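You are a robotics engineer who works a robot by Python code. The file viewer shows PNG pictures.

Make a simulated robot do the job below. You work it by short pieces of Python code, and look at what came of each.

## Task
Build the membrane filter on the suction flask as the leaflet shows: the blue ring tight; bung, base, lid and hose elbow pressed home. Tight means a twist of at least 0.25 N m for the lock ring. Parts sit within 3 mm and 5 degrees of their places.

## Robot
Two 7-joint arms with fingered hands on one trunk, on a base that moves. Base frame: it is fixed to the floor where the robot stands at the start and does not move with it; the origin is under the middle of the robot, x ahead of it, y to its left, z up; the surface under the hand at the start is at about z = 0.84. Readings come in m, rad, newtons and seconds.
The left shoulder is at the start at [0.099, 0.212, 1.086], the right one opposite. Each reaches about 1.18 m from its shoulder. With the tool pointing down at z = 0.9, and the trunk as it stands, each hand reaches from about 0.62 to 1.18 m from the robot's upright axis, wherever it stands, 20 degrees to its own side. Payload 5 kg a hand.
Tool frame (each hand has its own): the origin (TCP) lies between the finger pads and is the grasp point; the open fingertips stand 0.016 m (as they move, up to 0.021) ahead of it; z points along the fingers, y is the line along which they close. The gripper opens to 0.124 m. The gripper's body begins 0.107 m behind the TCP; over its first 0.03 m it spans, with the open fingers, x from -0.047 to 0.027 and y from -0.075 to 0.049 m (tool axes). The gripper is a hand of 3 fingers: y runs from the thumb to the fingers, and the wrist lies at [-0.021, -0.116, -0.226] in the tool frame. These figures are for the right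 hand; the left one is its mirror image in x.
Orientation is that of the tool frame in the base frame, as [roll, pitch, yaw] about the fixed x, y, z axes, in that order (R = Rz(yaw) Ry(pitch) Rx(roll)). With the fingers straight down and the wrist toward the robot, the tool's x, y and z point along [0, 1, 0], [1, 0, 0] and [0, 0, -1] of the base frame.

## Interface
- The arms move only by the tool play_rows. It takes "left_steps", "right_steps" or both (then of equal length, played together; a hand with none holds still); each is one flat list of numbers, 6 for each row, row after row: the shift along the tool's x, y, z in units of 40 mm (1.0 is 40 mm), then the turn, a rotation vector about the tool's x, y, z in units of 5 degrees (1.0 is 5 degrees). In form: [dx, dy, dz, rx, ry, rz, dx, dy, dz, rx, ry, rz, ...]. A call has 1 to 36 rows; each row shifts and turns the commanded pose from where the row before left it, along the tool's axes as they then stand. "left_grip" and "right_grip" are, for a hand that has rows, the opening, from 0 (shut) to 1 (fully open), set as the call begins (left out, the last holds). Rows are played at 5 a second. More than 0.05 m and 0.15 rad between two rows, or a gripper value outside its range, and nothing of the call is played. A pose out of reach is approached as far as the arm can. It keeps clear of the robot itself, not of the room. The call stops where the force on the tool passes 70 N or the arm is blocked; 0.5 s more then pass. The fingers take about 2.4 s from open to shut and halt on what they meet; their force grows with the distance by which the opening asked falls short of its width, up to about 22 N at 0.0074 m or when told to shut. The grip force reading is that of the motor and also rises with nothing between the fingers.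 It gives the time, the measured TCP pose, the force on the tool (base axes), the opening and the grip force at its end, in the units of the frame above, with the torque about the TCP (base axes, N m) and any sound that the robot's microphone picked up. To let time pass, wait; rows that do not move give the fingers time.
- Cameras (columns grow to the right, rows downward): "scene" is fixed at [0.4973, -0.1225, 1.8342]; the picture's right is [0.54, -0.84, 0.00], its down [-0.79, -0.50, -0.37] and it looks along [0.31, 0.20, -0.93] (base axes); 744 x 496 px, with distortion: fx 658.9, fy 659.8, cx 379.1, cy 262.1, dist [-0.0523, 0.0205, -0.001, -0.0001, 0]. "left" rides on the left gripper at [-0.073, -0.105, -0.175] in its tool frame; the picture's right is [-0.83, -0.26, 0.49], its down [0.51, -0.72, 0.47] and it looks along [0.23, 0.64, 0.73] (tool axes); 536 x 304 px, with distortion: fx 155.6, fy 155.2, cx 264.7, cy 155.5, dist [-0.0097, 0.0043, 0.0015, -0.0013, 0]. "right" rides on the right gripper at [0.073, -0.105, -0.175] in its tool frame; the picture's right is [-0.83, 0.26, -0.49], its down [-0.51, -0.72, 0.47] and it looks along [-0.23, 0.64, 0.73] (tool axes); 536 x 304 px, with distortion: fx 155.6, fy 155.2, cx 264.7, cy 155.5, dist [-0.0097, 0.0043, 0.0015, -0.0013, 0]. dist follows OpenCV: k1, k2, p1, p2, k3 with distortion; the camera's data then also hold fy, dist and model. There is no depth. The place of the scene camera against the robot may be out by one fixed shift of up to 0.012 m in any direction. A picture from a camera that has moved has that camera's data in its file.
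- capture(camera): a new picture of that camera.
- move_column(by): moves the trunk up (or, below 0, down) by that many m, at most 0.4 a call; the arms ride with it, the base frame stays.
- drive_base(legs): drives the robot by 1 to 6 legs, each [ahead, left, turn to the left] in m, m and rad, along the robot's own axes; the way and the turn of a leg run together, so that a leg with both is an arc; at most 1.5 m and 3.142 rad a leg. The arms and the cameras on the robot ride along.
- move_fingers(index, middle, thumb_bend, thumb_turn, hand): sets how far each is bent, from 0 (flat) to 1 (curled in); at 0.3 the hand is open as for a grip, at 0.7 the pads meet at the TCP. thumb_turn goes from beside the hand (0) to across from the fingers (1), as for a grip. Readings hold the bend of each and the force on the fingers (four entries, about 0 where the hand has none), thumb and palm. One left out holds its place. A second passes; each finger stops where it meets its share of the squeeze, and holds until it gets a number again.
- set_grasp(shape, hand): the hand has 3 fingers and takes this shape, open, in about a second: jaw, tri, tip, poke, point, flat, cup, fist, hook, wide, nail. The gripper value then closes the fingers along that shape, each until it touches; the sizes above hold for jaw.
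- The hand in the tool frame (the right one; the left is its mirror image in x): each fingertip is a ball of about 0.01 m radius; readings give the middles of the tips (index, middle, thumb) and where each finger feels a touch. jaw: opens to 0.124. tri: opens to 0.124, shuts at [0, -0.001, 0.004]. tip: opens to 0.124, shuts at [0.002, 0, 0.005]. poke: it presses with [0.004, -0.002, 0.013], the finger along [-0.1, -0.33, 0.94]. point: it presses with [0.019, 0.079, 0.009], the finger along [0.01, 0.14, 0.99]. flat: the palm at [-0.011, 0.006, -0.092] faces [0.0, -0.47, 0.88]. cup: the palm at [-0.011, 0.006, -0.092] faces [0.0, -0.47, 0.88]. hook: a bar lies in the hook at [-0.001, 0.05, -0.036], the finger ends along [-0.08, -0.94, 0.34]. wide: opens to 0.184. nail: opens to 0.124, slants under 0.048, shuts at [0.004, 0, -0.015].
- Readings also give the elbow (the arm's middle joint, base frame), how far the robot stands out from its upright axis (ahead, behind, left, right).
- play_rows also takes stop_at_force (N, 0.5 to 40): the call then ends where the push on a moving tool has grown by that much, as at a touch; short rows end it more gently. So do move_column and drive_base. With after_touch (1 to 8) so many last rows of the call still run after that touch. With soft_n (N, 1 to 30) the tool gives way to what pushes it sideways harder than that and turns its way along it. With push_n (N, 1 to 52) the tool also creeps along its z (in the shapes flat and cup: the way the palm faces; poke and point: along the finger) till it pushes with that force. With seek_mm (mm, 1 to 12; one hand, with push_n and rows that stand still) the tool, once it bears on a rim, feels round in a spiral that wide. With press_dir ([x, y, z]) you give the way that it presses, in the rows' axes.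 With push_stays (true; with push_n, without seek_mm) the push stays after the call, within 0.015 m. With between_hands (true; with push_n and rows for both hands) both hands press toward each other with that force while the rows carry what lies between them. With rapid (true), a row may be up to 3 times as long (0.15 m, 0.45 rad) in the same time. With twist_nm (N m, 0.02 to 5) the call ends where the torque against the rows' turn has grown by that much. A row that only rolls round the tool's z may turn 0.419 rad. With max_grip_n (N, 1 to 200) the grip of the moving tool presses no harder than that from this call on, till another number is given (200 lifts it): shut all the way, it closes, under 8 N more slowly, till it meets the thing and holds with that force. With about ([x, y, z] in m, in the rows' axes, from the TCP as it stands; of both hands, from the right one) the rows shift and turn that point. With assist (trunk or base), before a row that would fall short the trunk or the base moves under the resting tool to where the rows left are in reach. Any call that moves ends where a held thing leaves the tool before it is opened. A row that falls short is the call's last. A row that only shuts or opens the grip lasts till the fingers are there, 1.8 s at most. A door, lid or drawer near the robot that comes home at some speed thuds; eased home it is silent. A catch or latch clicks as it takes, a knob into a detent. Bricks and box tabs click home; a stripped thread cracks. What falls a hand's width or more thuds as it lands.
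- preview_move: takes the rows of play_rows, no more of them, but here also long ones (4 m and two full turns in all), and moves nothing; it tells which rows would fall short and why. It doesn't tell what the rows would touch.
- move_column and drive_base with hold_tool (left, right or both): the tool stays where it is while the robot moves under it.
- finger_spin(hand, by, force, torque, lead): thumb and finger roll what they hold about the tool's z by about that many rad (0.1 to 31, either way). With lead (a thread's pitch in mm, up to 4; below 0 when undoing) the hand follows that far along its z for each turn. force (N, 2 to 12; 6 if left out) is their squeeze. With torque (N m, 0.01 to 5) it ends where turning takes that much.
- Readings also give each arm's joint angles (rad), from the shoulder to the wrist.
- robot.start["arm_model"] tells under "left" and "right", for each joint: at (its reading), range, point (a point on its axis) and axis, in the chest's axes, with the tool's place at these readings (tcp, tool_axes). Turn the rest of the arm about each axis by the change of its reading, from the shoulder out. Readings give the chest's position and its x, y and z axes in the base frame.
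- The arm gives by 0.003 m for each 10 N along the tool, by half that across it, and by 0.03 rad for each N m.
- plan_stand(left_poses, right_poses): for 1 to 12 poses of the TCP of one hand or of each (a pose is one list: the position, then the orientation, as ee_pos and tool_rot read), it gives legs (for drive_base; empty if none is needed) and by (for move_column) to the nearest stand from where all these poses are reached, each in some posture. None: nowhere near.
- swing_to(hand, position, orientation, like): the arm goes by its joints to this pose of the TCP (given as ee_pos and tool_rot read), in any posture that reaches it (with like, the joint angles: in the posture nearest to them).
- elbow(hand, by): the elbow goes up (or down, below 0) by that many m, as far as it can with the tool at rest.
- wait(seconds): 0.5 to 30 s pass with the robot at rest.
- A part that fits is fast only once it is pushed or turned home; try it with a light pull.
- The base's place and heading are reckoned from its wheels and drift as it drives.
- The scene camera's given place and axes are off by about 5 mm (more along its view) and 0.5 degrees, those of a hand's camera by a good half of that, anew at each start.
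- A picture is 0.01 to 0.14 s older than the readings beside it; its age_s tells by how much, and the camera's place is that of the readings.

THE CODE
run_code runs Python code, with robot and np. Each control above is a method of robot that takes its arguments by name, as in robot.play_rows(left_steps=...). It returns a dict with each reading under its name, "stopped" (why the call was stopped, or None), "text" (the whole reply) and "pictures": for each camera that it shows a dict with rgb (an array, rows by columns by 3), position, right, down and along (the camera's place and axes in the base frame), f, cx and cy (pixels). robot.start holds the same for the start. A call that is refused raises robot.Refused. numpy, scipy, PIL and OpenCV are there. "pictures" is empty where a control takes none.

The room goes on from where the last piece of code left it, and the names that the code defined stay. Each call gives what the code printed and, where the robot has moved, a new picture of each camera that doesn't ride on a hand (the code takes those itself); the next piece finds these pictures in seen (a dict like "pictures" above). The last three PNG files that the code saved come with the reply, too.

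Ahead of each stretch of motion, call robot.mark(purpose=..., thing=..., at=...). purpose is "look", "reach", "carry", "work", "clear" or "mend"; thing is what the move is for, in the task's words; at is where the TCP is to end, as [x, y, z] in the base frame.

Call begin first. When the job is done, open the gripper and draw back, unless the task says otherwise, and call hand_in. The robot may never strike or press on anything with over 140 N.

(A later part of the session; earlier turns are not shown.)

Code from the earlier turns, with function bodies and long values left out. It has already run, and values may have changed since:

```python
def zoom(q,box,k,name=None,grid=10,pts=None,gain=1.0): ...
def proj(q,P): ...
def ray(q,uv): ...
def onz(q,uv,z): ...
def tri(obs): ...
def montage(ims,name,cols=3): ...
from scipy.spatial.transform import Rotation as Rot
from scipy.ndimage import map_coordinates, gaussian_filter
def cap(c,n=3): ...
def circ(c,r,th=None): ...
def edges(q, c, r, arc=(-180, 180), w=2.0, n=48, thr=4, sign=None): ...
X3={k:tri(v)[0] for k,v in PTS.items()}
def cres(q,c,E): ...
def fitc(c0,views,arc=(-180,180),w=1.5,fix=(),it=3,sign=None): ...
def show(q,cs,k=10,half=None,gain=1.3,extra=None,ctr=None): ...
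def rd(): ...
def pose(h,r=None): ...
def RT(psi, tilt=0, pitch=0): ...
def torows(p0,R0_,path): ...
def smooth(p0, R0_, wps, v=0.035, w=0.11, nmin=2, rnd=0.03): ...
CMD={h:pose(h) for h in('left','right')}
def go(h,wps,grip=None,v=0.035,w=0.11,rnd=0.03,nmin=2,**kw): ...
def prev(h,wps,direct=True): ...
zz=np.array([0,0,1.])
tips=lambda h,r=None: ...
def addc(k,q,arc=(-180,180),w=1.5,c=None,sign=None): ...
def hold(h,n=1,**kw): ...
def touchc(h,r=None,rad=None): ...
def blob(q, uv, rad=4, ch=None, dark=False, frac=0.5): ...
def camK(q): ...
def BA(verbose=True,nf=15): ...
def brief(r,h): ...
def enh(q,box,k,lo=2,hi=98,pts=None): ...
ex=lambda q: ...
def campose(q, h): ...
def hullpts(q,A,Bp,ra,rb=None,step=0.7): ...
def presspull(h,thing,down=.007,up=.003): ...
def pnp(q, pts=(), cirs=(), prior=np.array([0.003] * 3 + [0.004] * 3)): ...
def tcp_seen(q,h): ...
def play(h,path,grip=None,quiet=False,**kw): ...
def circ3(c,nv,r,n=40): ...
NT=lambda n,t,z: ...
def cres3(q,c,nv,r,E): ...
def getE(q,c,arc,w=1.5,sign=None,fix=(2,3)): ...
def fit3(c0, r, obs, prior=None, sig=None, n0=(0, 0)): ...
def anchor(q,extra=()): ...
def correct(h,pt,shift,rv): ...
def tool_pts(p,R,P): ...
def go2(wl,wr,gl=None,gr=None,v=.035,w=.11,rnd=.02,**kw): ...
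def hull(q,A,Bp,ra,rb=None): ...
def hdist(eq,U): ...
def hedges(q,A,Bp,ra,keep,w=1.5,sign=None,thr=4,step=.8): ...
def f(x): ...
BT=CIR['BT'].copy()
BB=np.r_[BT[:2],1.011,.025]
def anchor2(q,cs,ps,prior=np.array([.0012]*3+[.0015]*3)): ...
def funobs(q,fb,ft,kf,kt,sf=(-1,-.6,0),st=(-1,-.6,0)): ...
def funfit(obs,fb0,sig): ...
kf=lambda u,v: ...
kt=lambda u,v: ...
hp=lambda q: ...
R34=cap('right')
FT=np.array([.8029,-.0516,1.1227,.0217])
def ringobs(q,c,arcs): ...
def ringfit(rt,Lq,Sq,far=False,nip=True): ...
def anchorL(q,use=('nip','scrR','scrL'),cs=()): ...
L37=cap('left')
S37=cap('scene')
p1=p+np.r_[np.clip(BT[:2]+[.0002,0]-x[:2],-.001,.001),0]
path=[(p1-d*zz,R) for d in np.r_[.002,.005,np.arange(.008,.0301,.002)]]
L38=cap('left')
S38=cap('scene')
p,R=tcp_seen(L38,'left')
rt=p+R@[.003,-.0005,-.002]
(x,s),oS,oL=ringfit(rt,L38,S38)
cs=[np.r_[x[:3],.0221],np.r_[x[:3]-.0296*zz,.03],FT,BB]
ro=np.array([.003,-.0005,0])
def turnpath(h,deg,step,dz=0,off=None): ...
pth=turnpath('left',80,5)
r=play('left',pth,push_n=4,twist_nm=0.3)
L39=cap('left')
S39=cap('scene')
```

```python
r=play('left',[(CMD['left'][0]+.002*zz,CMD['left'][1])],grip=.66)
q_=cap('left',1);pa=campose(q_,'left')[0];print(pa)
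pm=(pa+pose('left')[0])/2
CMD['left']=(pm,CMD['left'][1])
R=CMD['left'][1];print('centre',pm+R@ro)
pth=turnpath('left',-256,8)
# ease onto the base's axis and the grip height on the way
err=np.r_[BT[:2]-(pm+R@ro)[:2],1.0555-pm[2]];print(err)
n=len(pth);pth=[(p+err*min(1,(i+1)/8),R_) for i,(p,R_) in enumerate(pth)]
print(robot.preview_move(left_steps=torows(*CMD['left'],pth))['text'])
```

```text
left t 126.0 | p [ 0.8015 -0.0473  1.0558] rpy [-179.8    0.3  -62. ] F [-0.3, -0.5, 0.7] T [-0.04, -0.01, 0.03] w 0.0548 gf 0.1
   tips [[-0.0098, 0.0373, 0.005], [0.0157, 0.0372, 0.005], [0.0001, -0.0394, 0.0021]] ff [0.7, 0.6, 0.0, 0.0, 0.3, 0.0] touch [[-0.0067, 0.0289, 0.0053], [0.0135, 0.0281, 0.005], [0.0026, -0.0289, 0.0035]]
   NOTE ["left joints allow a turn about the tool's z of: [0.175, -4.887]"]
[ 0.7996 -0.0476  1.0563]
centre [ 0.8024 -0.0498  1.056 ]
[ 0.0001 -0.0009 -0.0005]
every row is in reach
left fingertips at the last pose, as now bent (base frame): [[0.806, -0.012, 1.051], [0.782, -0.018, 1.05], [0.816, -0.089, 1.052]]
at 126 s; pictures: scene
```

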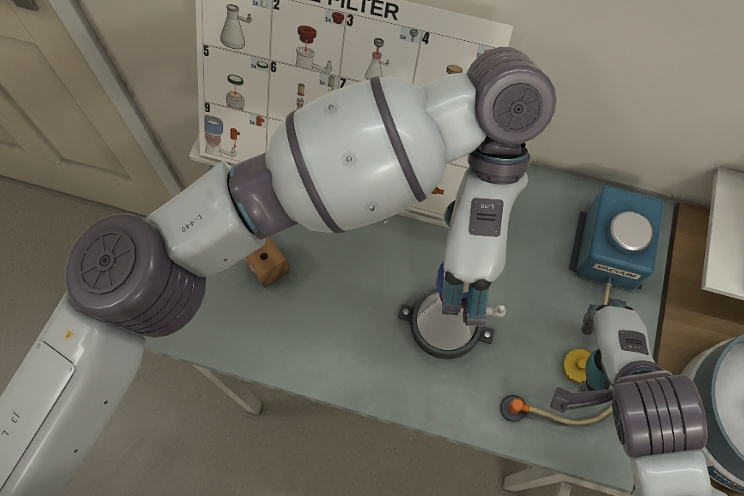

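```python
r=hold('left',1,grip=.68)
if r['left_gripper_width']>.07:
    r=play('left',pth)
    print(r['left_joint angles'])
L40=cap('left');S40=cap('scene');print(campose(L40,'left')[0])
p,R=campose(L40,'left')
cs=[np.r_[BT[:2],1.057,.0221],np.r_[BT[:2],1.057-.0296,.03],FT,BB]
montage([show(L40,cs,10,45,gain=1.5),zoom(S40,(410,235,530,335),7,gain=1.4)],'a.png')
```

```text
left t 127.2 | p [ 0.8017 -0.0475  1.0563] rpy [-179.7    0.1  -62.1] F [-0.18, 0.11, 0.12] T [0.02, 0.02, -0.01] w 0.0841 gf 0.0
   tips [[-0.0089, 0.0508, 0.005], [0.0146, 0.0525, 0.0052], [-0.0001, -0.0533, 0.0043]] ff [0.1, 0.0, 0.0, 0.0, 0.1, 0.0] touch None
   NOTE ["left joints allow a turn about the tool's z of: [0.175, -4.887]"]
left t 134.0 | p [ 0.8069 -0.0493  1.0554] rpy [-179.9    0.3 -165.9] F [0.1, 0.1, 1.1] T [0.01, -0.03, -0.01] w 0.0842 gf 0.0
   tips [[-0.0089, 0.0508, 0.005], [0.0154, 0.0518, 0.0045], [-0.0001, -0.0533, 0.0043]] ff [0.0, 0.1, 0.0, 0.1, 0.1, 0.1] touch None
   NOTE ["left joints allow a turn about the tool's z of: [4.712, -0.524]"]
[2.738, -0.044, -2.098, 1.056, 2.026, -2.014, 2.67]
[ 0.8038 -0.0502  1.0547]
at 134 s; pictures: scene, a.png
```

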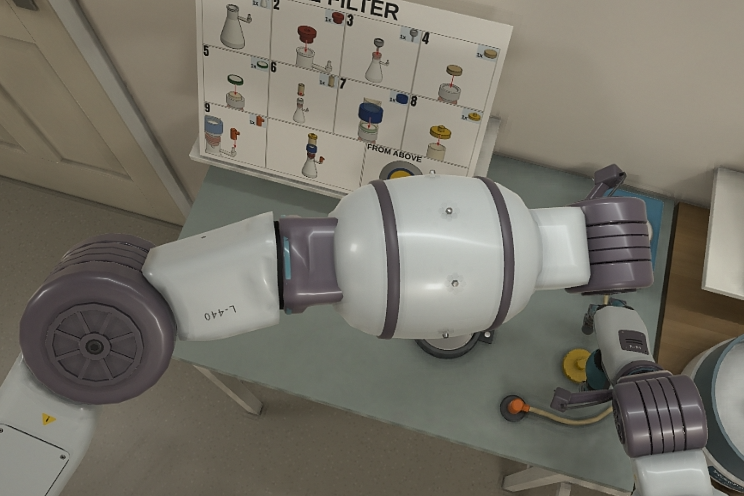

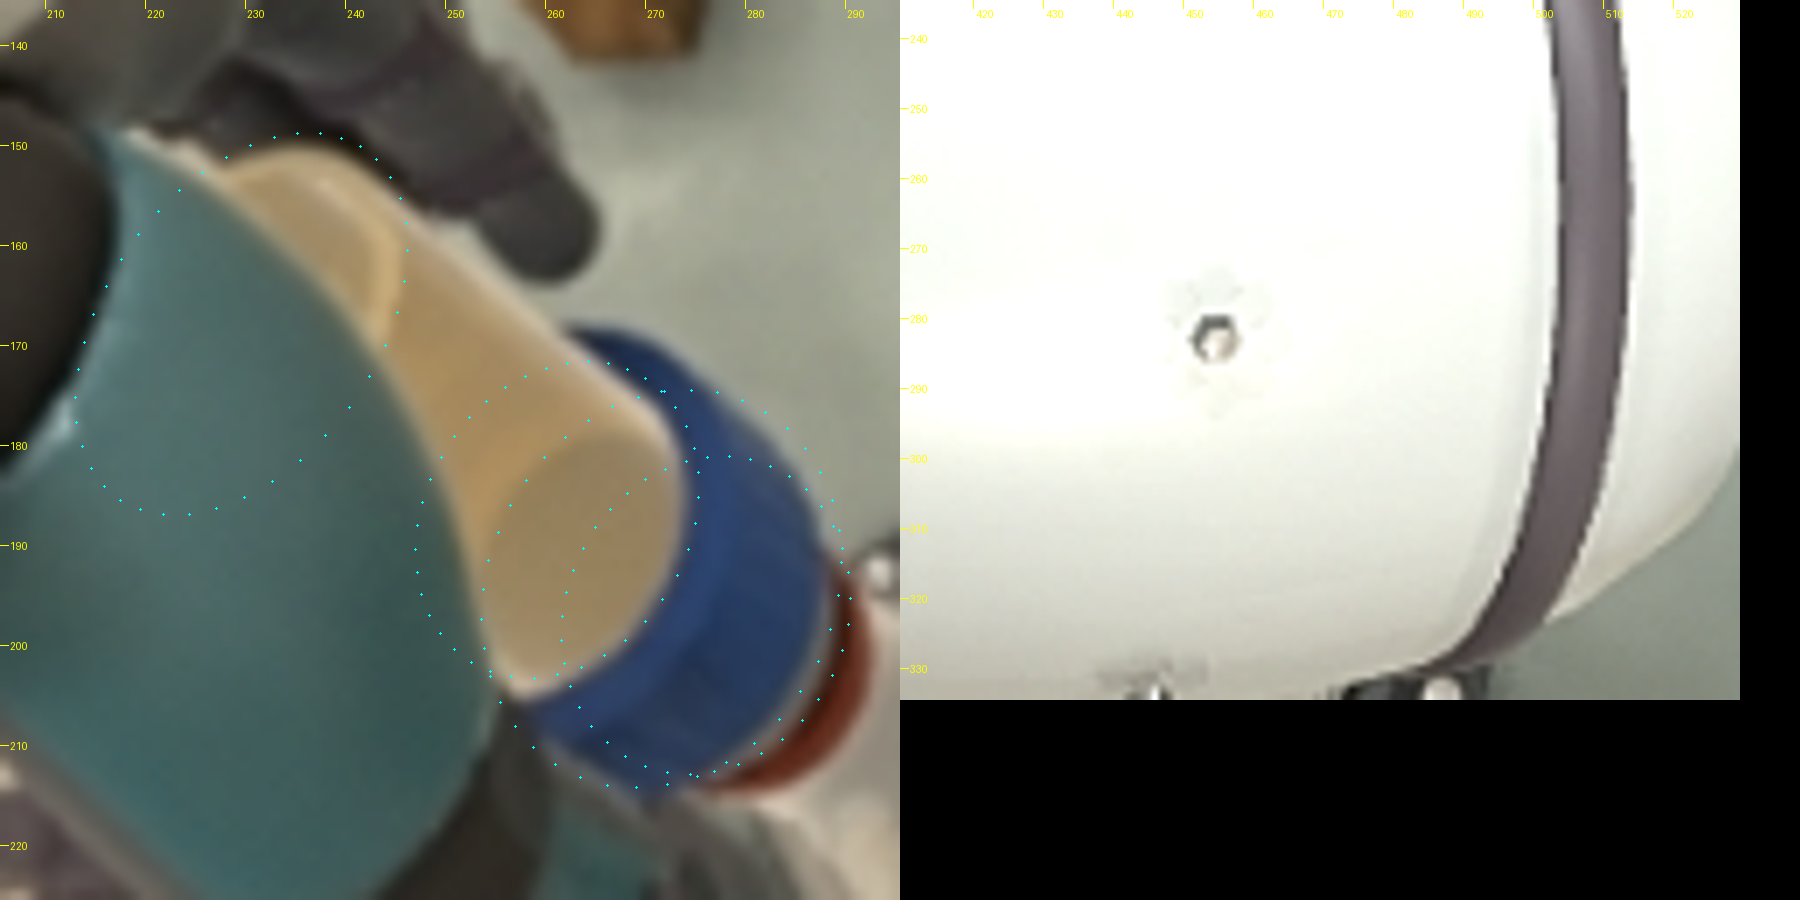

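```python
r=hold('left',7,grip=0,max_grip_n=16)
print(touchc('left'))
if r['left_grasp_force']>10:
    pth=turnpath('left',180,5)
    r=play('left',pth,push_n=3,twist_nm=0.3)
    print(r['left_joint angles'],r['left_ft_torque'],r['left_ft_force'])
L41=cap('left');S41=cap('scene');print(campose(L41,'left')[0])
montage([zoom(L41,(200,135,320,235),7,gain=1.5),zoom(S41,(410,235,530,335),7,gain=1.4)],'a.png')
```

```text
left t 137.0 | p [ 0.8067 -0.0497  1.0552] rpy [ 179.9    0.3 -166.1] F [-0.05, 0.55, 0.07] T [0.0, 0.01, 0.0] w 0.0507 gf 16.5
   tips [[-0.0076, 0.0336, 0.0055], [0.0166, 0.034, 0.0054], [-0.0007, -0.0384, 0.0026]] ff [9.2, 5.8, 0.1, 0.0, 14.5, 0.1] touch [[-0.0056, 0.0275, 0.0045], [0.0129, 0.0284, 0.0051], [-0.0007, -0.0303, 0.0023]]
   NOTE ["left joints allow a turn about the tool's z of: [4.712, -0.524]"]
[ 0.005  -0.0007  0.0301]
left t 144.6 | p [ 0.8    -0.0523  1.0546] rpy [-179.7    0.    14. ] F [1.0, 0.2, 4.0] T [-0.04, -0.03, 0.02] w 0.0507 gf 16.0
   tips [[-0.0094, 0.0332, 0.0044], [0.0166, 0.034, 0.0054], [-0.0007, -0.0384, 0.0026]] ff [9.3, 6.5, 0.0, 0.1, 15.3, 0.0] touch [[-0.0069, 0.0271, 0.0051], [0.0133, 0.0274, 0.005], [0.0005, -0.0295, 0.0033]]
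   NOTE ["left joints allow a turn about the tool's z of: [1.571, -3.665]"]
[2.402, 0.49, -1.471, 1.457, 1.944, -1.176, -0.356] [-0.04, -0.03, 0.02] [1.0, 0.2, 4.0]
[ 0.7974 -0.0528  1.0548]
at 145 s; pictures: scene, a.png
```

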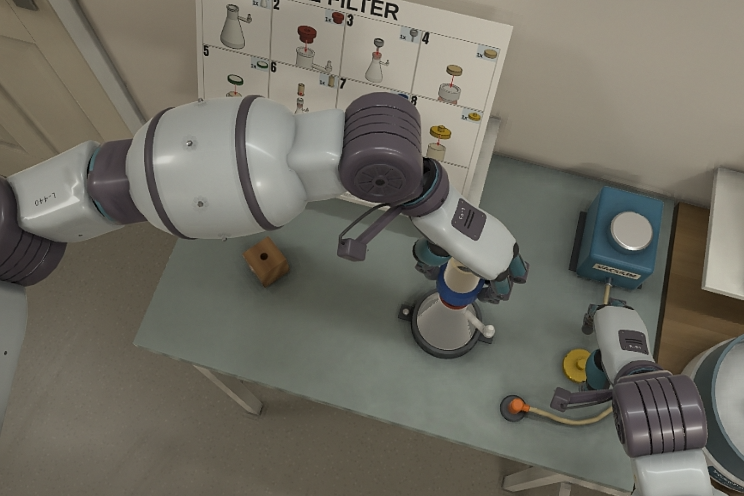

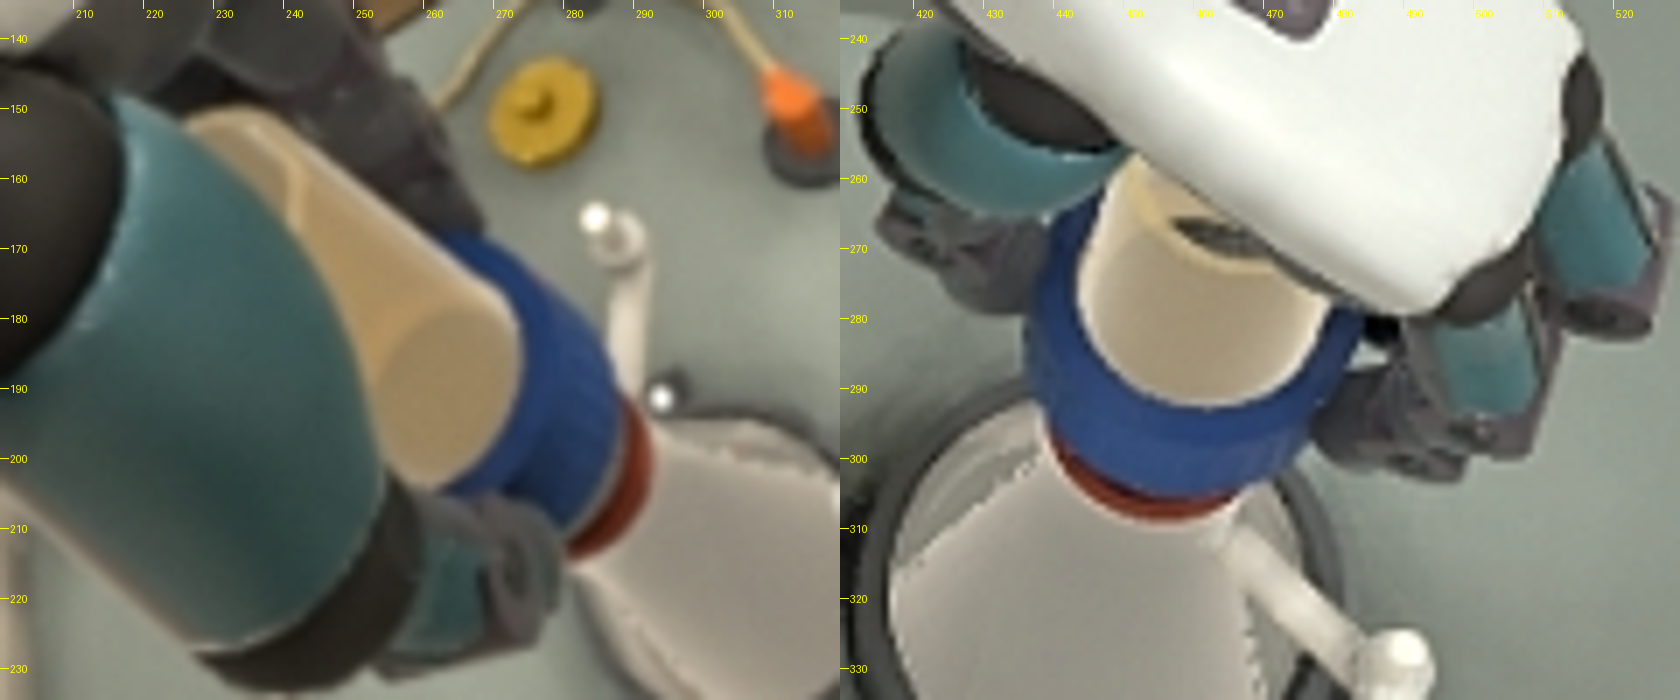

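```python
R41=cap('right')
print(anchorL(L41,('scrR','scrL')))
R41['d']=R34['d'].copy()
un=[(S41,blob(S41,(491,326.5),3.2)),(L41,blob(L41,(284.5,165.5),2.5))]
NP,e=tri(un);print(NP,e,np.degrees(np.arctan2(NP[1]-BT[1],NP[0]-BT[0])),np.hypot(*(NP-BT[:3])[:2]),np.degrees(np.arctan2(X3['nip'][1]-BT[1],X3['nip'][0]-BT[0])))
def RS(head,dip):
    # side grip: tool z at this heading, dipping down; y level, thumb toward the robot
    h,d=np.radians(head),np.radians(dip)
    z=np.array([np.cos(h)*np.cos(d),np.sin(h)*np.cos(d),-np.sin(d)]);y=np.array([np.sin(h),-np.cos(h),0]);return np.c_[np.cross(y,z),y,z]
n0=X3['nip']
prof=lambda q,c:[proj(q,circ([*c[:2],z],r_)) for z,r_ in((.9873,.0045),(.970,.0085),(.962,.0085))]+[proj(q,circ([.8032,-.0512,z],r_)) for z,r_ in((.984,.021),(.950,.021),(.865,.0465))]
montage([zoom(R34,(60,0,200,140),7,pts=prof(R34,n0)),zoom(R41,(60,0,200,140),7,pts=prof(R41,NP))],'a.png')
AXP=np.array([.8030,-.0510,.968])
for dip in(20,30,40):
    Rs=RS(77,dip);zb=Rs[:,2]
    print(dip);prev('right',[(CMD['right'][0]+[-.03,.02,.07],None),(AXP-.125*zb,Rs),(AXP,Rs),(AXP,RS(106,dip))])
```

```text
(array([-0.0005,  0.0006,  0.0012,  0.0003, -0.0002, -0.0012]), array([-1.1,  0.5, -1.6, -0.4]))
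[ 0.7864 -0.1152  0.9861] [array([-0. ,  0.1]), array([-0.1,  0. ])] -104.05208970754856 0.06650635537526796 -74.28574422449545
20
every row is in reach
right fingertips at the last pose, as now bent (base frame): [[0.844, -0.033, 0.975], [0.847, -0.04, 0.953], [0.759, -0.061, 0.967]]
30
every row is in reach
right fingertips at the last pose, as now bent (base frame): [[0.844, -0.032, 0.974], [0.847, -0.043, 0.954], [0.759, -0.062, 0.967]]
40
every row is in reach
right fingertips at the last pose, as now bent (base frame): [[0.844, -0.031, 0.972], [0.848, -0.045, 0.954], [0.759, -0.062, 0.966]]
at 145 s; pictures: scene, a.png
```

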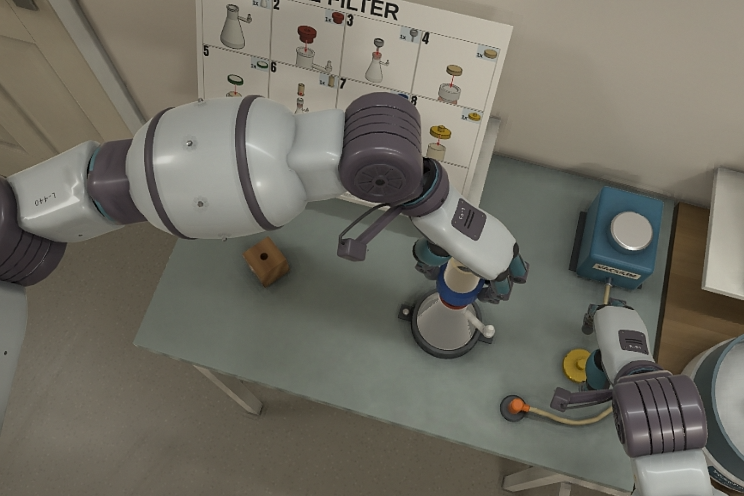

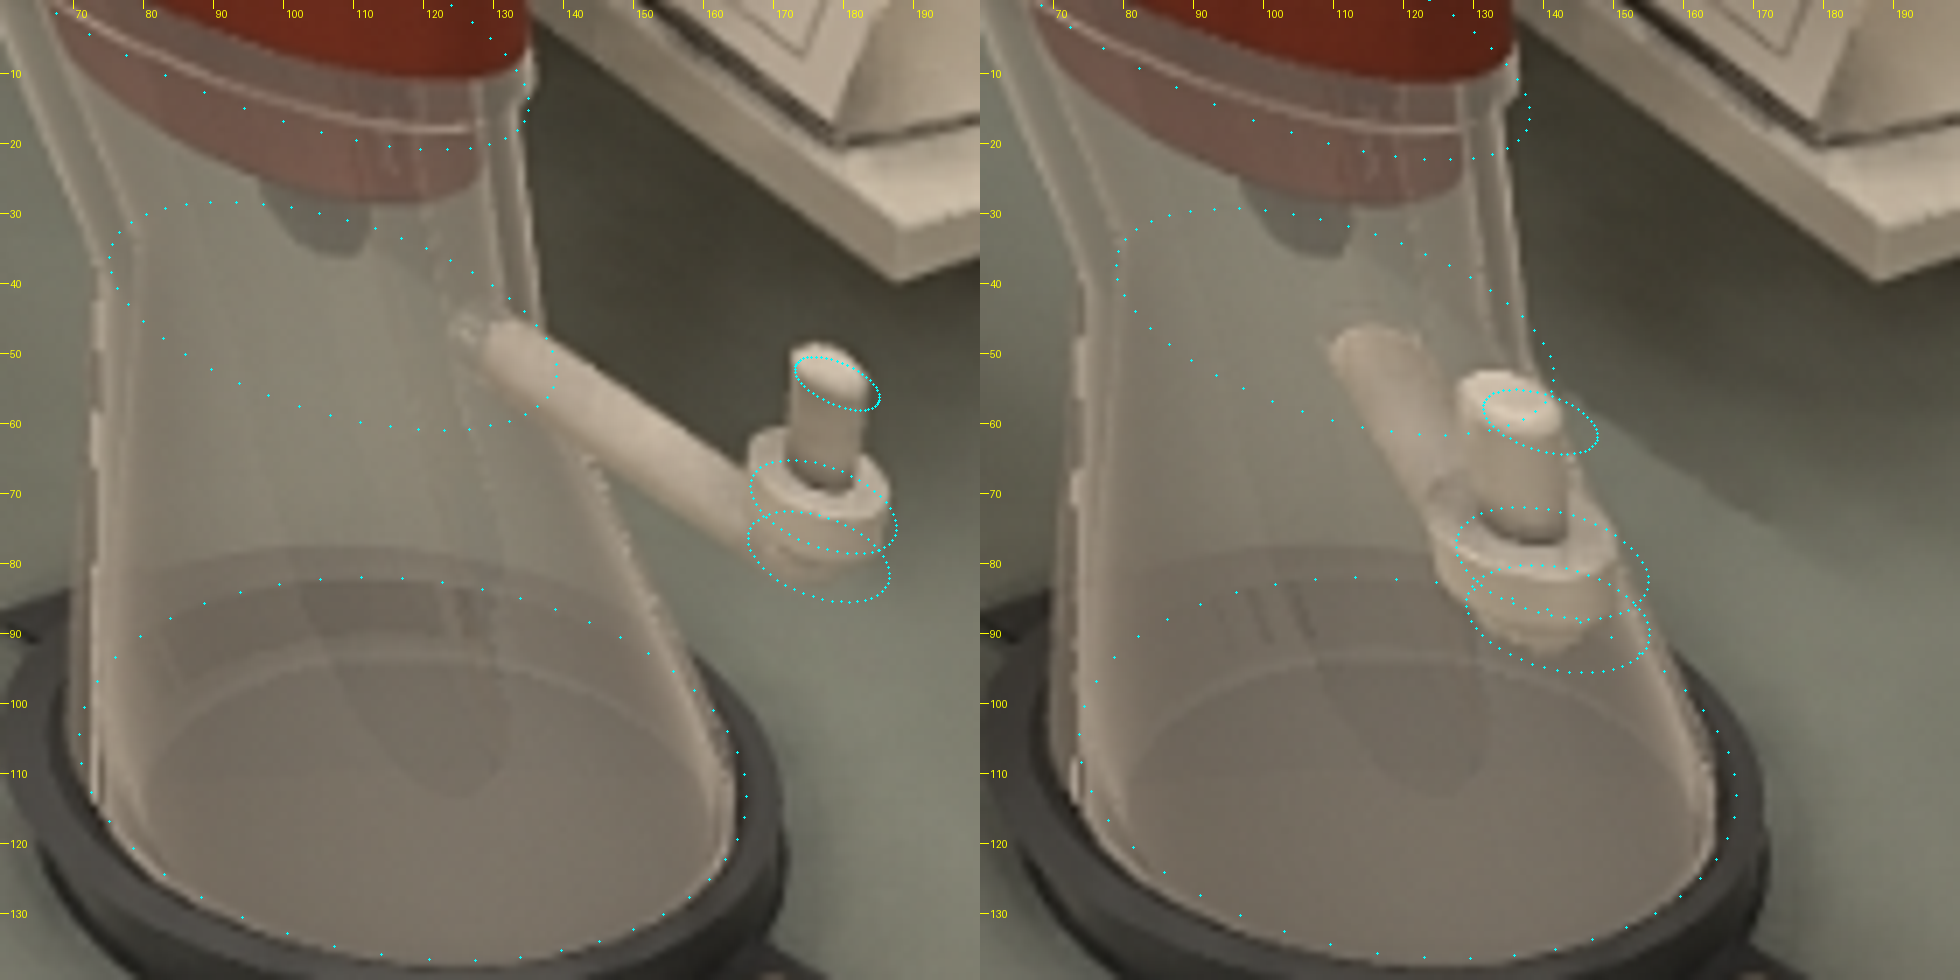

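```python
AM=robot.start['arm_model']
def fk(h,qv,r=None):
    r=r or rd();m=AM[h];Cp=np.array(r['chest position']);Ca=np.array(r['chest axes']).T
    Rm_=np.eye(3);tv=np.zeros(3);P=[];A=[]
    for i in range(7):
        a=np.array(m['axis'][i]);pt=np.array(m['point'][i])
        P.append(Rm_@pt+tv);A.append(Rm_@a)
        Q=Rot.from_rotvec(a/np.linalg.norm(a)*(qv[i]-m['at'][i])).as_matrix()
        tv=tv+Rm_@(pt-Q@pt);Rm_=Rm_@Q
    p=Rm_@np.array(m['tcp'])+tv;R=Rm_@np.array(m['tool_axes']).T
    return Cp+Ca@p,Ca@R,Cp+np.array(P)@Ca.T,np.array(A)@Ca.T
def ik(h,qv,p,R):
    qv=np.array(qv,float);lim=np.array(AM[h]['range'])
    for _ in range(40):
        pc,Rc,P,A=fk(h,qv);e=np.r_[p-pc,.3*Rot.from_matrix(R@Rc.T).as_rotvec()]
        if np.linalg.norm(e)<1e-4:break
        J=np.r_[np.cross(A,pc-P).T,.3*A.T]
        qv=np.clip(qv+np.clip(J.T@np.linalg.solve(J@J.T+1e-4*np.eye(6),e),-.2,.2),lim[:,0],lim[:,1])
    return qv,np.linalg.norm(e)
qr=rd()['right_joint angles'];print(fk('right',qr)[0],rd()['right_ee_pos'],rd()['right_elbow'],fk('right',qr)[2])
for dip in(25,35):
    Rs=RS(77,dip);zb=Rs[:,2];qv=qr
    pth=smooth(*CMD['right'],[(CMD['right'][0]+[-.02,.02,.06],None),(AXP-.115*zb,Rs),(AXP-.005*zb,Rs),(AXP-.005*zb,RS(106,dip))],rnd=.015)
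    for i,(p,R) in enumerate(pth):
        qv,e=ik('right',qv,p,R);P=fk('right',qv)[2]
        if i%3==0 or i==len(pth)-1: print(dip,i,qv.round(2),round(e,4),'elbow',P[3].round(2),'wrist',P[5].round(3))
```

```text
[ 0.8527 -0.262   0.8994] [0.8527, -0.2606, 0.8999] [0.4053, -0.5746, 1.0178] [[ 0.0979 -0.1276  1.0896]
 [ 0.0979 -0.2113  1.0896]
 [ 0.1808 -0.3261  1.066 ]
 [ 0.4032 -0.5746  1.0193]
 [ 0.5303 -0.51    1.0497]
 [ 0.7485 -0.3177  1.1247]
 [ 0.7801 -0.3075  1.0808]]
25 0 [ 1.92  0.93 -1.11  1.71 -1.97  1.23 -2.71] 0.0 elbow [ 0.4  -0.57  1.02] wrist [ 0.747 -0.315  1.127]
25 3 [ 1.97  0.94 -1.06  1.78 -1.9   1.28 -2.59] 0.0 elbow [ 0.4  -0.58  1.04] wrist [ 0.721 -0.307  1.183]
25 6 [ 1.87  0.99 -0.97  1.84 -1.82  1.13 -2.36] 0.0 elbow [ 0.37 -0.6   1.02] wrist [ 0.697 -0.333  1.169]
25 9 [ 1.76  1.05 -0.9   1.92 -1.81  0.94 -2.09] 0.0 elbow [ 0.34 -0.61  1.  ] wrist [ 0.667 -0.345  1.143]
25 12 [ 1.64  1.09 -0.84  2.02 -1.91  0.73 -1.74] 0.0 elbow [ 0.32 -0.62  0.98] wrist [ 0.633 -0.341  1.108]
25 15 [ 1.56  0.97 -0.84  2.05 -2.18  0.71 -1.45] 0.0 elbow [ 0.35 -0.59  0.94] wrist [ 0.631 -0.279  1.066]
25 18 [ 1.64  0.91 -0.95  1.93 -1.91  0.61 -1.77] 0.0 elbow [ 0.38 -0.57  0.94] wrist [ 0.677 -0.264  1.046]
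25 21 [ 1.67  0.84 -0.92  1.72 -1.28  0.75 -2.47] 0.0001 elbow [ 0.4  -0.55  0.94] wrist [ 0.747 -0.292  1.046]
25 22 [ 1.67  0.84 -0.92  1.71 -1.27  0.76 -2.48] 0.0001 elbow [ 0.4  -0.55  0.94] wrist [ 0.749 -0.292  1.046]
35 0 [ 1.92  0.93 -1.11  1.71 -1.97  1.23 -2.71] 0.0 elbow [ 0.4  -0.57  1.02] wrist [ 0.747 -0.315  1.126]
35 3 [ 1.97  0.93 -1.06  1.78 -1.91  1.3  -2.58] 0.0 elbow [ 0.4  -0.58  1.04] wrist [ 0.72  -0.303  1.185]
35 6 [ 1.9   0.98 -0.98  1.85 -1.86  1.18 -2.31] 0.0 elbow [ 0.38 -0.59  1.02] wrist [ 0.694 -0.318  1.182]
35 9 [ 1.82  1.02 -0.91  1.94 -1.87  1.04 -2.  ] 0.0 elbow [ 0.36 -0.6   1.01] wrist [ 0.662 -0.321  1.168]
35 12 [ 1.72  1.04 -0.85  2.05 -2.    0.9  -1.62] 0.0 elbow [ 0.34 -0.61  0.99] wrist [ 0.627 -0.307  1.145]
35 15 [ 1.67  0.88 -0.92  2.03 -2.23  0.91 -1.48] 0.0 elbow [ 0.39 -0.56  0.95] wrist [ 0.644 -0.229  1.088]
35 18 [ 1.73  0.88 -0.97  1.87 -1.75  0.78 -2.01] 0.0001 elbow [ 0.4  -0.56  0.96] wrist [ 0.701 -0.26   1.083]
35 21 [ 1.74  0.83 -0.94  1.74 -1.43  0.85 -2.4 ] 0.0 elbow [ 0.42 -0.54  0.96] wrist [ 0.745 -0.276  1.083]
at 145 s; pictures: none, as the robot has not moved
```

```python
CMD['right']=(np.array([.8525,-.2608,.8997]),RT(108.05))
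Rs=RS(76,20);zb=Rs[:,2];hd=np.array([np.cos(np.radians(76)),np.sin(np.radians(76)),0])
TG=np.array([.8030,-.0510,.969])-.0035*hd
robot.mark(purpose='reach',thing='flask',at=TG.tolist())
r=go('right',[(CMD['right'][0]+[-.015,.012,.055],None),(TG-.125*zb,Rs),(TG-.045*zb,None)],grip=.6,rnd=.015,w=.12,stop_at_force=None) if False else go('right',[(CMD['right'][0]+[-.015,.012,.055],None),(TG-.125*zb,Rs),(TG-.095*zb,None)],grip=.6,rnd=.015,w=.12)
R42=cap('right');S42=cap('scene');L42=cap('left')
p,R=campose(R42,'right');print(p,CMD['right'][0],r['right_joint angles'])
zoom(R42,(150,60,390,290),5,'a.png',gain=1.2,pts=prof(R42,NP))
```

```text
right t 148.3 | p [ 0.7802 -0.1428  1.0007] rpy [178.9 -70.1  77.1] F [0.3, -0.1, 0.2] T [-0.02, 0.02, 0.03] w 0.0749 gf 0.1
   tips [[0.0078, 0.0468, 0.0049], [-0.0145, 0.0471, 0.005], [-0.0004, -0.048, 0.0044]] ff [0.0, 0.1, 0.0, 0.0, 0.0, 0.1] touch None
   NOTE ["right joints allow a turn about the tool's z of: [6.283, -0.524]"]
[ 0.7787 -0.1387  1.0011] [ 0.7806 -0.141   1.0015] [1.491, 1.079, -0.784, 2.077, -2.129, 0.572, -1.445]
at 148 s; pictures: scene, a.png
```

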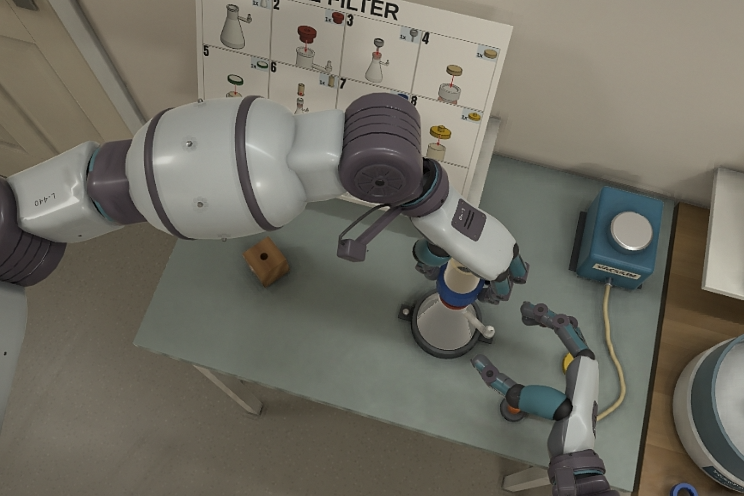

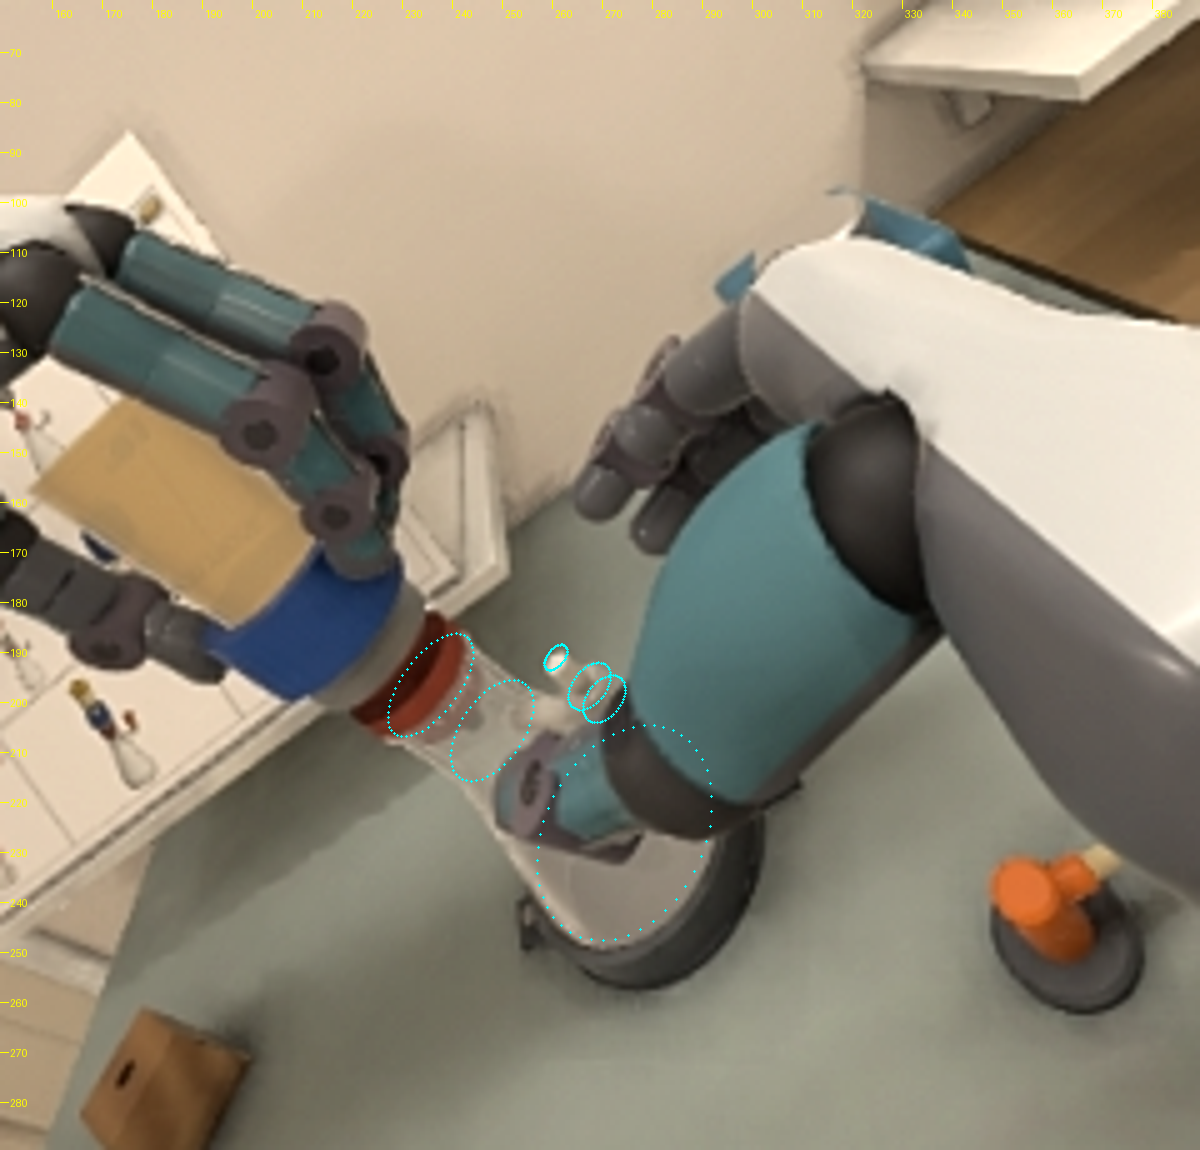

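```python
pth=smooth(*CMD['right'],[(TG,Rs)],v=.008)
r=play('right',pth,stop_at_force=3)
R43=cap('right');S43=cap('scene');L43=cap('left')
p,R=campose(R43,'right');print(p,CMD['right'][0])
T_=p+np.array(r['right_fingertips'])@R.T
montage([zoom(R43,(190,120,320,240),7,gain=1.3,pts=prof(R43,NP)+[proj(R43,T_)]),zoom(S43,(410,250,540,370),7,gain=1.4,pts=[proj(S43,T_)])],'a.png')
```

```text
right t 152.6 | p [ 0.8012 -0.0565  0.9696] rpy [178.9 -70.1  77.2] F [0.7, -0.4, 0.3] T [0.01, 0.01, 0.02] w 0.0749 gf 0.1
   tips [[0.0078, 0.0468, 0.0049], [-0.0145, 0.0471, 0.005], [-0.0004, -0.048, 0.0044]] ff [0.1, 0.0, 0.0, 0.0, 0.1, 0.0] touch None
   NOTE ["right joints allow a turn about the tool's z of: [6.283, -2.793]"]
[ 0.8004 -0.0549  0.9691] [ 0.8022 -0.0544  0.969 ]
at 153 s; pictures: scene, a.png
```

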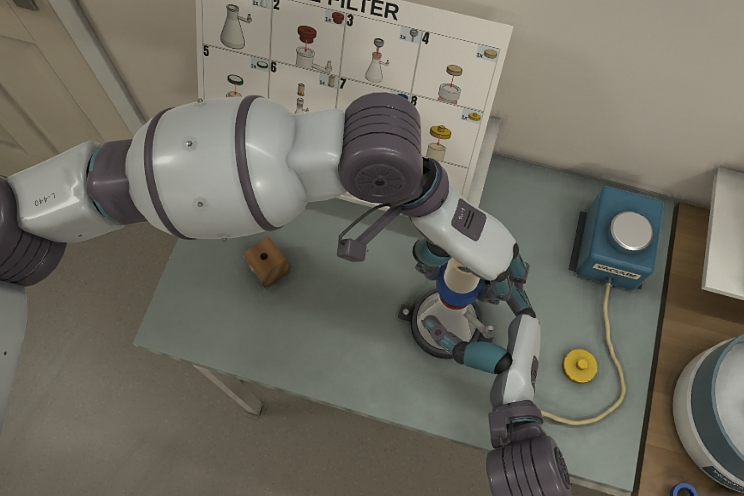

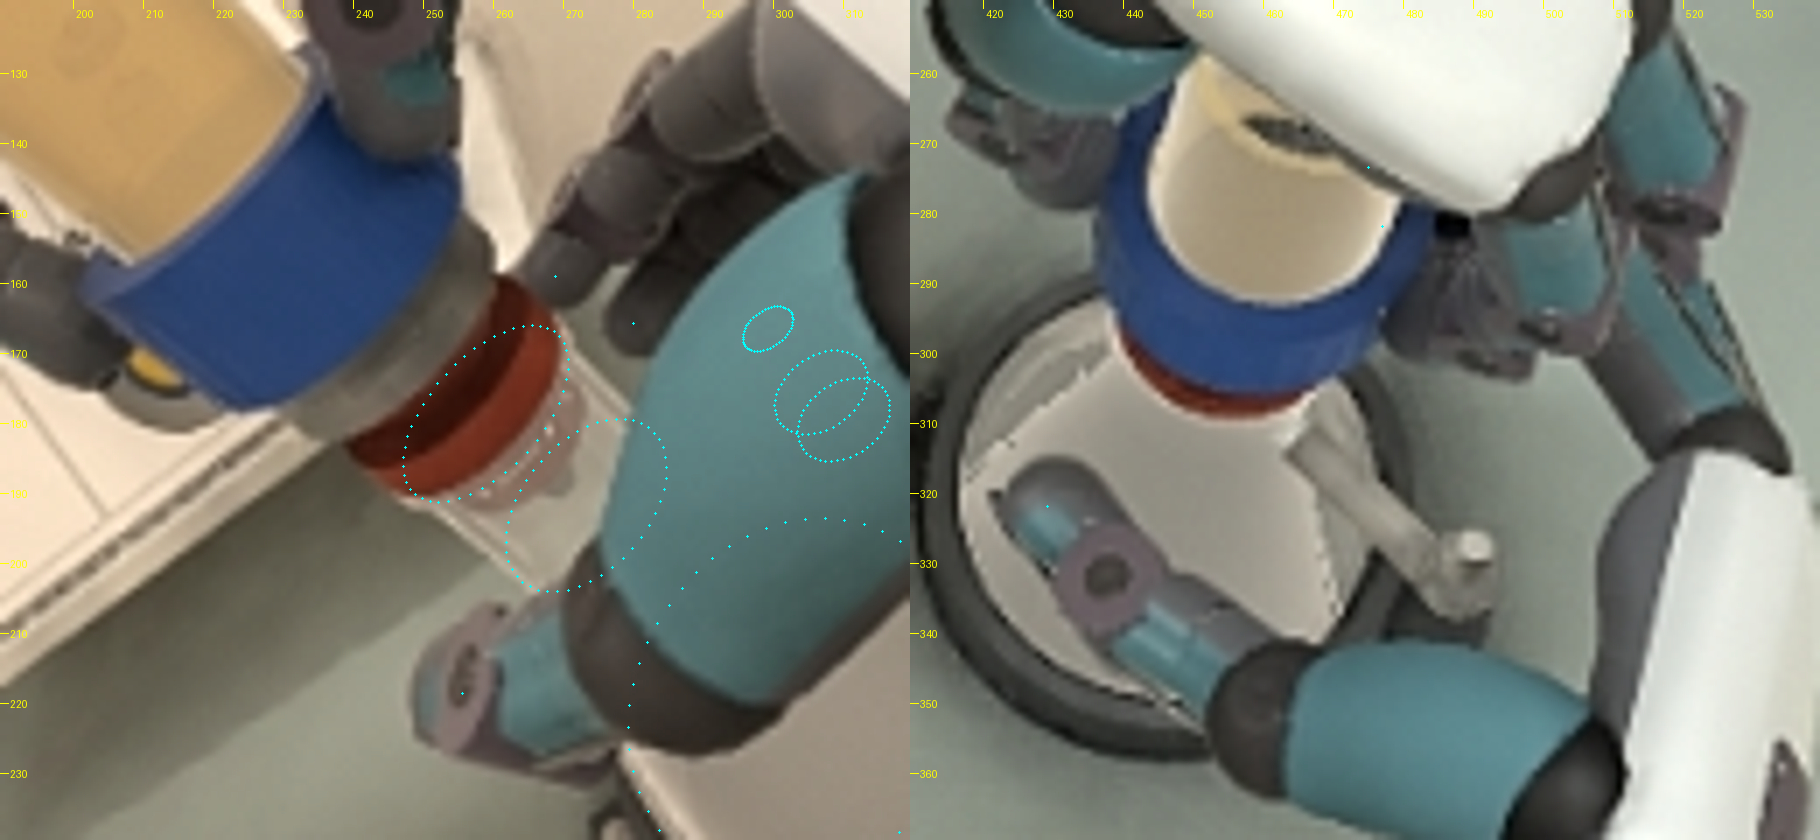

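```python
p,R=CMD['right']
p1=p+.0023*R[:,1]+.0008*hd
r=play('right',[(p1,R)]*7,grip=0,max_grip_n=200)
brief(r,'left')
R44=cap('right');S44=cap('scene')
montage([zoom(R44,(190,120,320,240),7,gain=1.3),zoom(S44,(410,250,540,370),7,gain=1.4)],'a.png')
```

```text
right t 154.5 | p [ 0.8042 -0.0557  0.9683] rpy [178.9 -70.1  77.2] F [0.67, -0.21, -0.18] T [-0.03, -0.04, 0.0] w 0.0345 gf 22.0
   tips [[0.0085, 0.025, 0.0049], [-0.0144, 0.0248, 0.0051], [0.0002, -0.0323, 0.0044]] ff [7.8, 5.1, 0.0, 0.0, 11.9, 0.0] touch [[0.0081, 0.0181, 0.0033], [-0.0148, 0.0169, 0.0065], [0.0, -0.0252, 0.0043]]
   NOTE ["right joints allow a turn about the tool's z of: [6.283, -2.793]"]
left t 154.5 | p [ 0.7996 -0.0525  1.0547] rpy [-179.9    0.    13.8] F [-0.37, -0.41, 2.93] T [-0.03, 0.0, 0.01] w 0.0505 gf 15.9
   tips [[-0.0079, 0.0339, 0.005], [0.0161, 0.0338, 0.0047], [-0.0007, -0.0384, 0.0026]] ff [11.1, 8.3, 0.1, 0.0, 15.3, 0.0] touch [[-0.006, 0.0275, 0.0038], [0.0115, 0.0281, 0.0053], [-0.0004, -0.0299, 0.0027]]
   NOTE ["right joints allow a turn about the tool's z of: [6.283, -2.793]"]
at 155 s; pictures: scene, a.png
```

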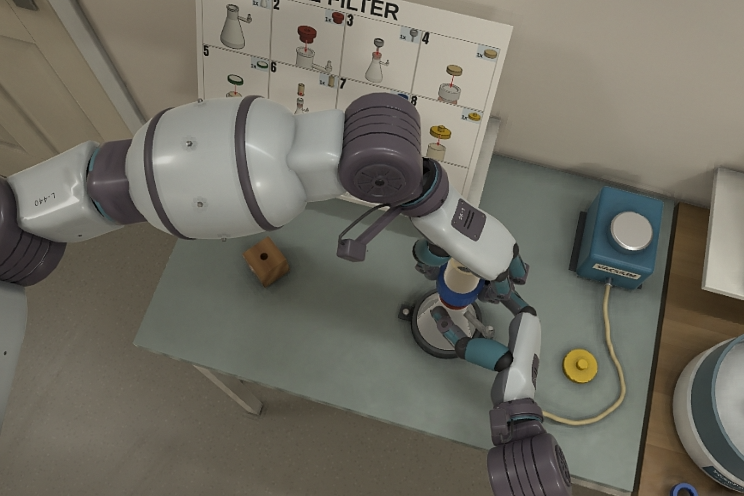

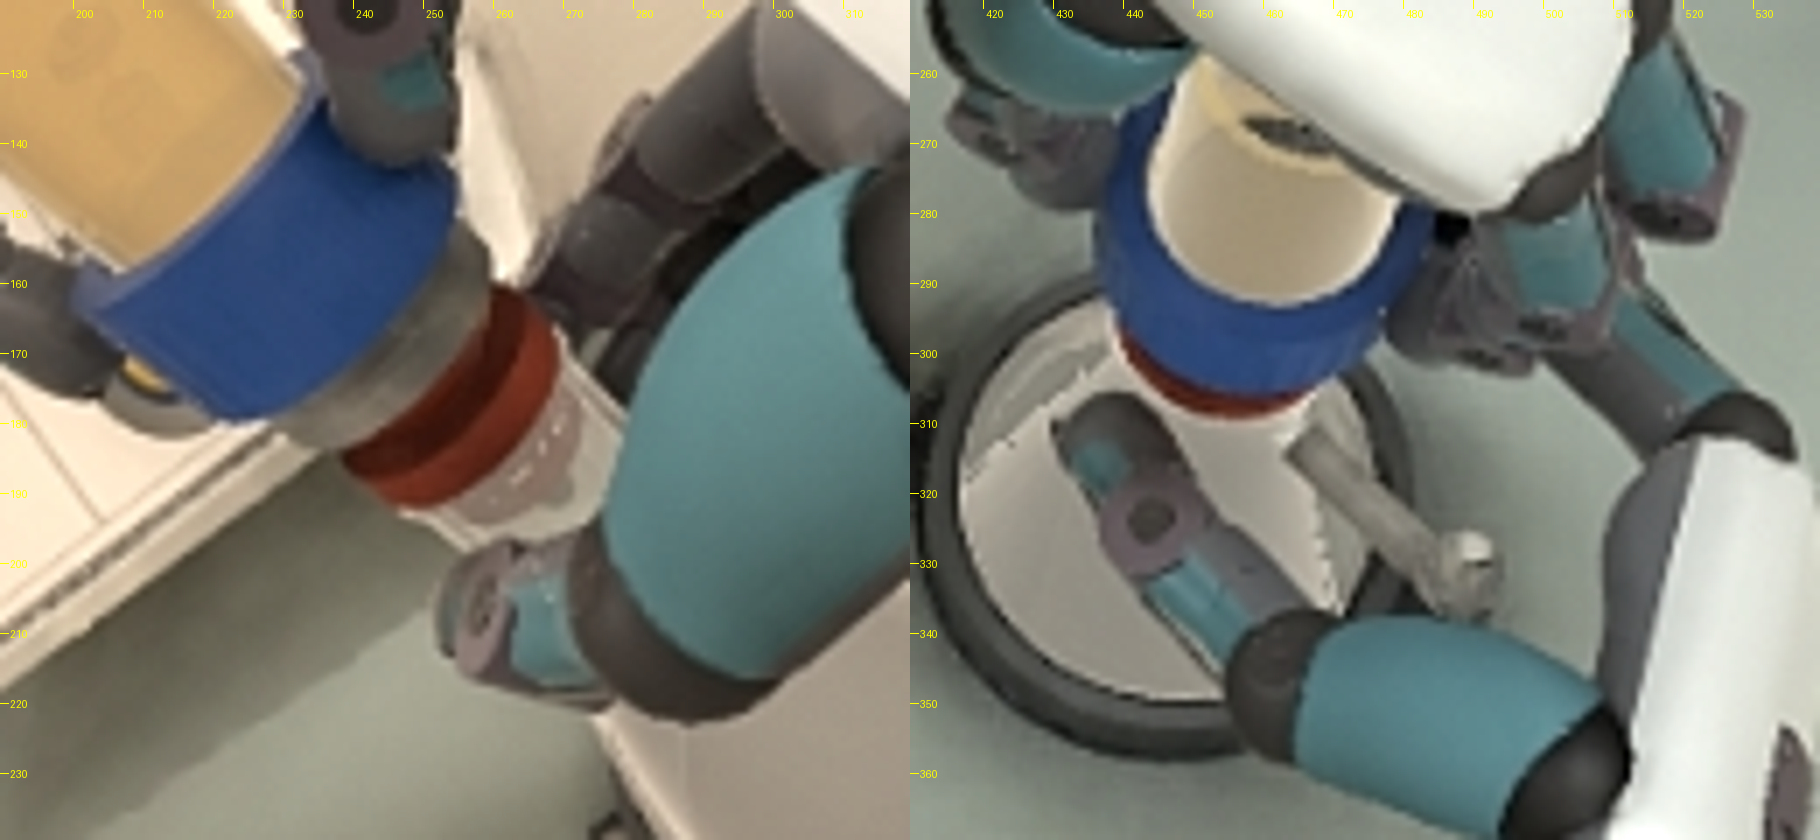

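```python
robot.mark(purpose='work',thing='blue ring',at=CMD['right'][0].tolist())
no=np.array([0,-.0038,.004])
pth=turnpath('right',-30,2,off=no)
r=play('right',pth,twist_nm=.3);brief(r,'left')
R45=cap('right');S45=cap('scene');L45=cap('left')
def armangle(S):
    best=None
    for a in np.arange(-130,-45,1.):
        P=np.array([BT[0]+.0665*np.cos(np.radians(a)),BT[1]+.0665*np.sin(np.radians(a)),.987]);u=proj(S,P)[0]
        val=map_coordinates(S['rgb'].astype(float).mean(2),[[u[1]],[u[0]]],order=1)[0]
        if best is None or val>best[0]:best=(val,a,u)
    return best
montage([zoom(R45,(190,120,320,240),7,gain=1.3),zoom(S45,(410,250,540,370),7,gain=1.4,pts=[proj(S45,[X3['nip'],NP])])],'a.png')
```

```text
right t 159.2 | p [ 0.8066 -0.0546  0.9683] rpy [179.3 -70.  106.5] F [2.3, -1.3, 0.1] T [-0.04, -0.08, -0.06] w 0.0323 gf 21.9
   tips [[0.0087, 0.024, 0.0047], [-0.0159, 0.024, 0.0054], [-0.0007, -0.0318, 0.0045]] ff [13.1, 10.5, 0.0, 0.1, 20.2, 0.1] touch [[0.0079, 0.0182, 0.0034], [-0.0149, 0.0169, 0.0072], [0.0013, -0.0252, 0.0049]]
   NOTE ["right joints allow a turn about the tool's z of: [2.967, -0.349]"]
left t 159.2 | p [ 0.7996 -0.0525  1.0544] rpy [-179.9   -0.1   14. ] F [-0.5, 0.0, 2.1] T [0.0, -0.05, 0.05] w 0.0506 gf 16.3
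   tips [[-0.0094, 0.0343, 0.0052], [0.0161, 0.0338, 0.0047], [-0.0006, -0.0378, 0.0036]] ff [9.5, 6.9, 0.1, 0.1, 15.8, 0.0] touch [[-0.0057, 0.0269, 0.0049], [0.0116, 0.027, 0.005], [-0.0002, -0.0299, 0.0036]]
   NOTE ["right joints allow a turn about the tool's z of: [2.967, -0.349]"]
at 159 s; pictures: scene, a.png
```

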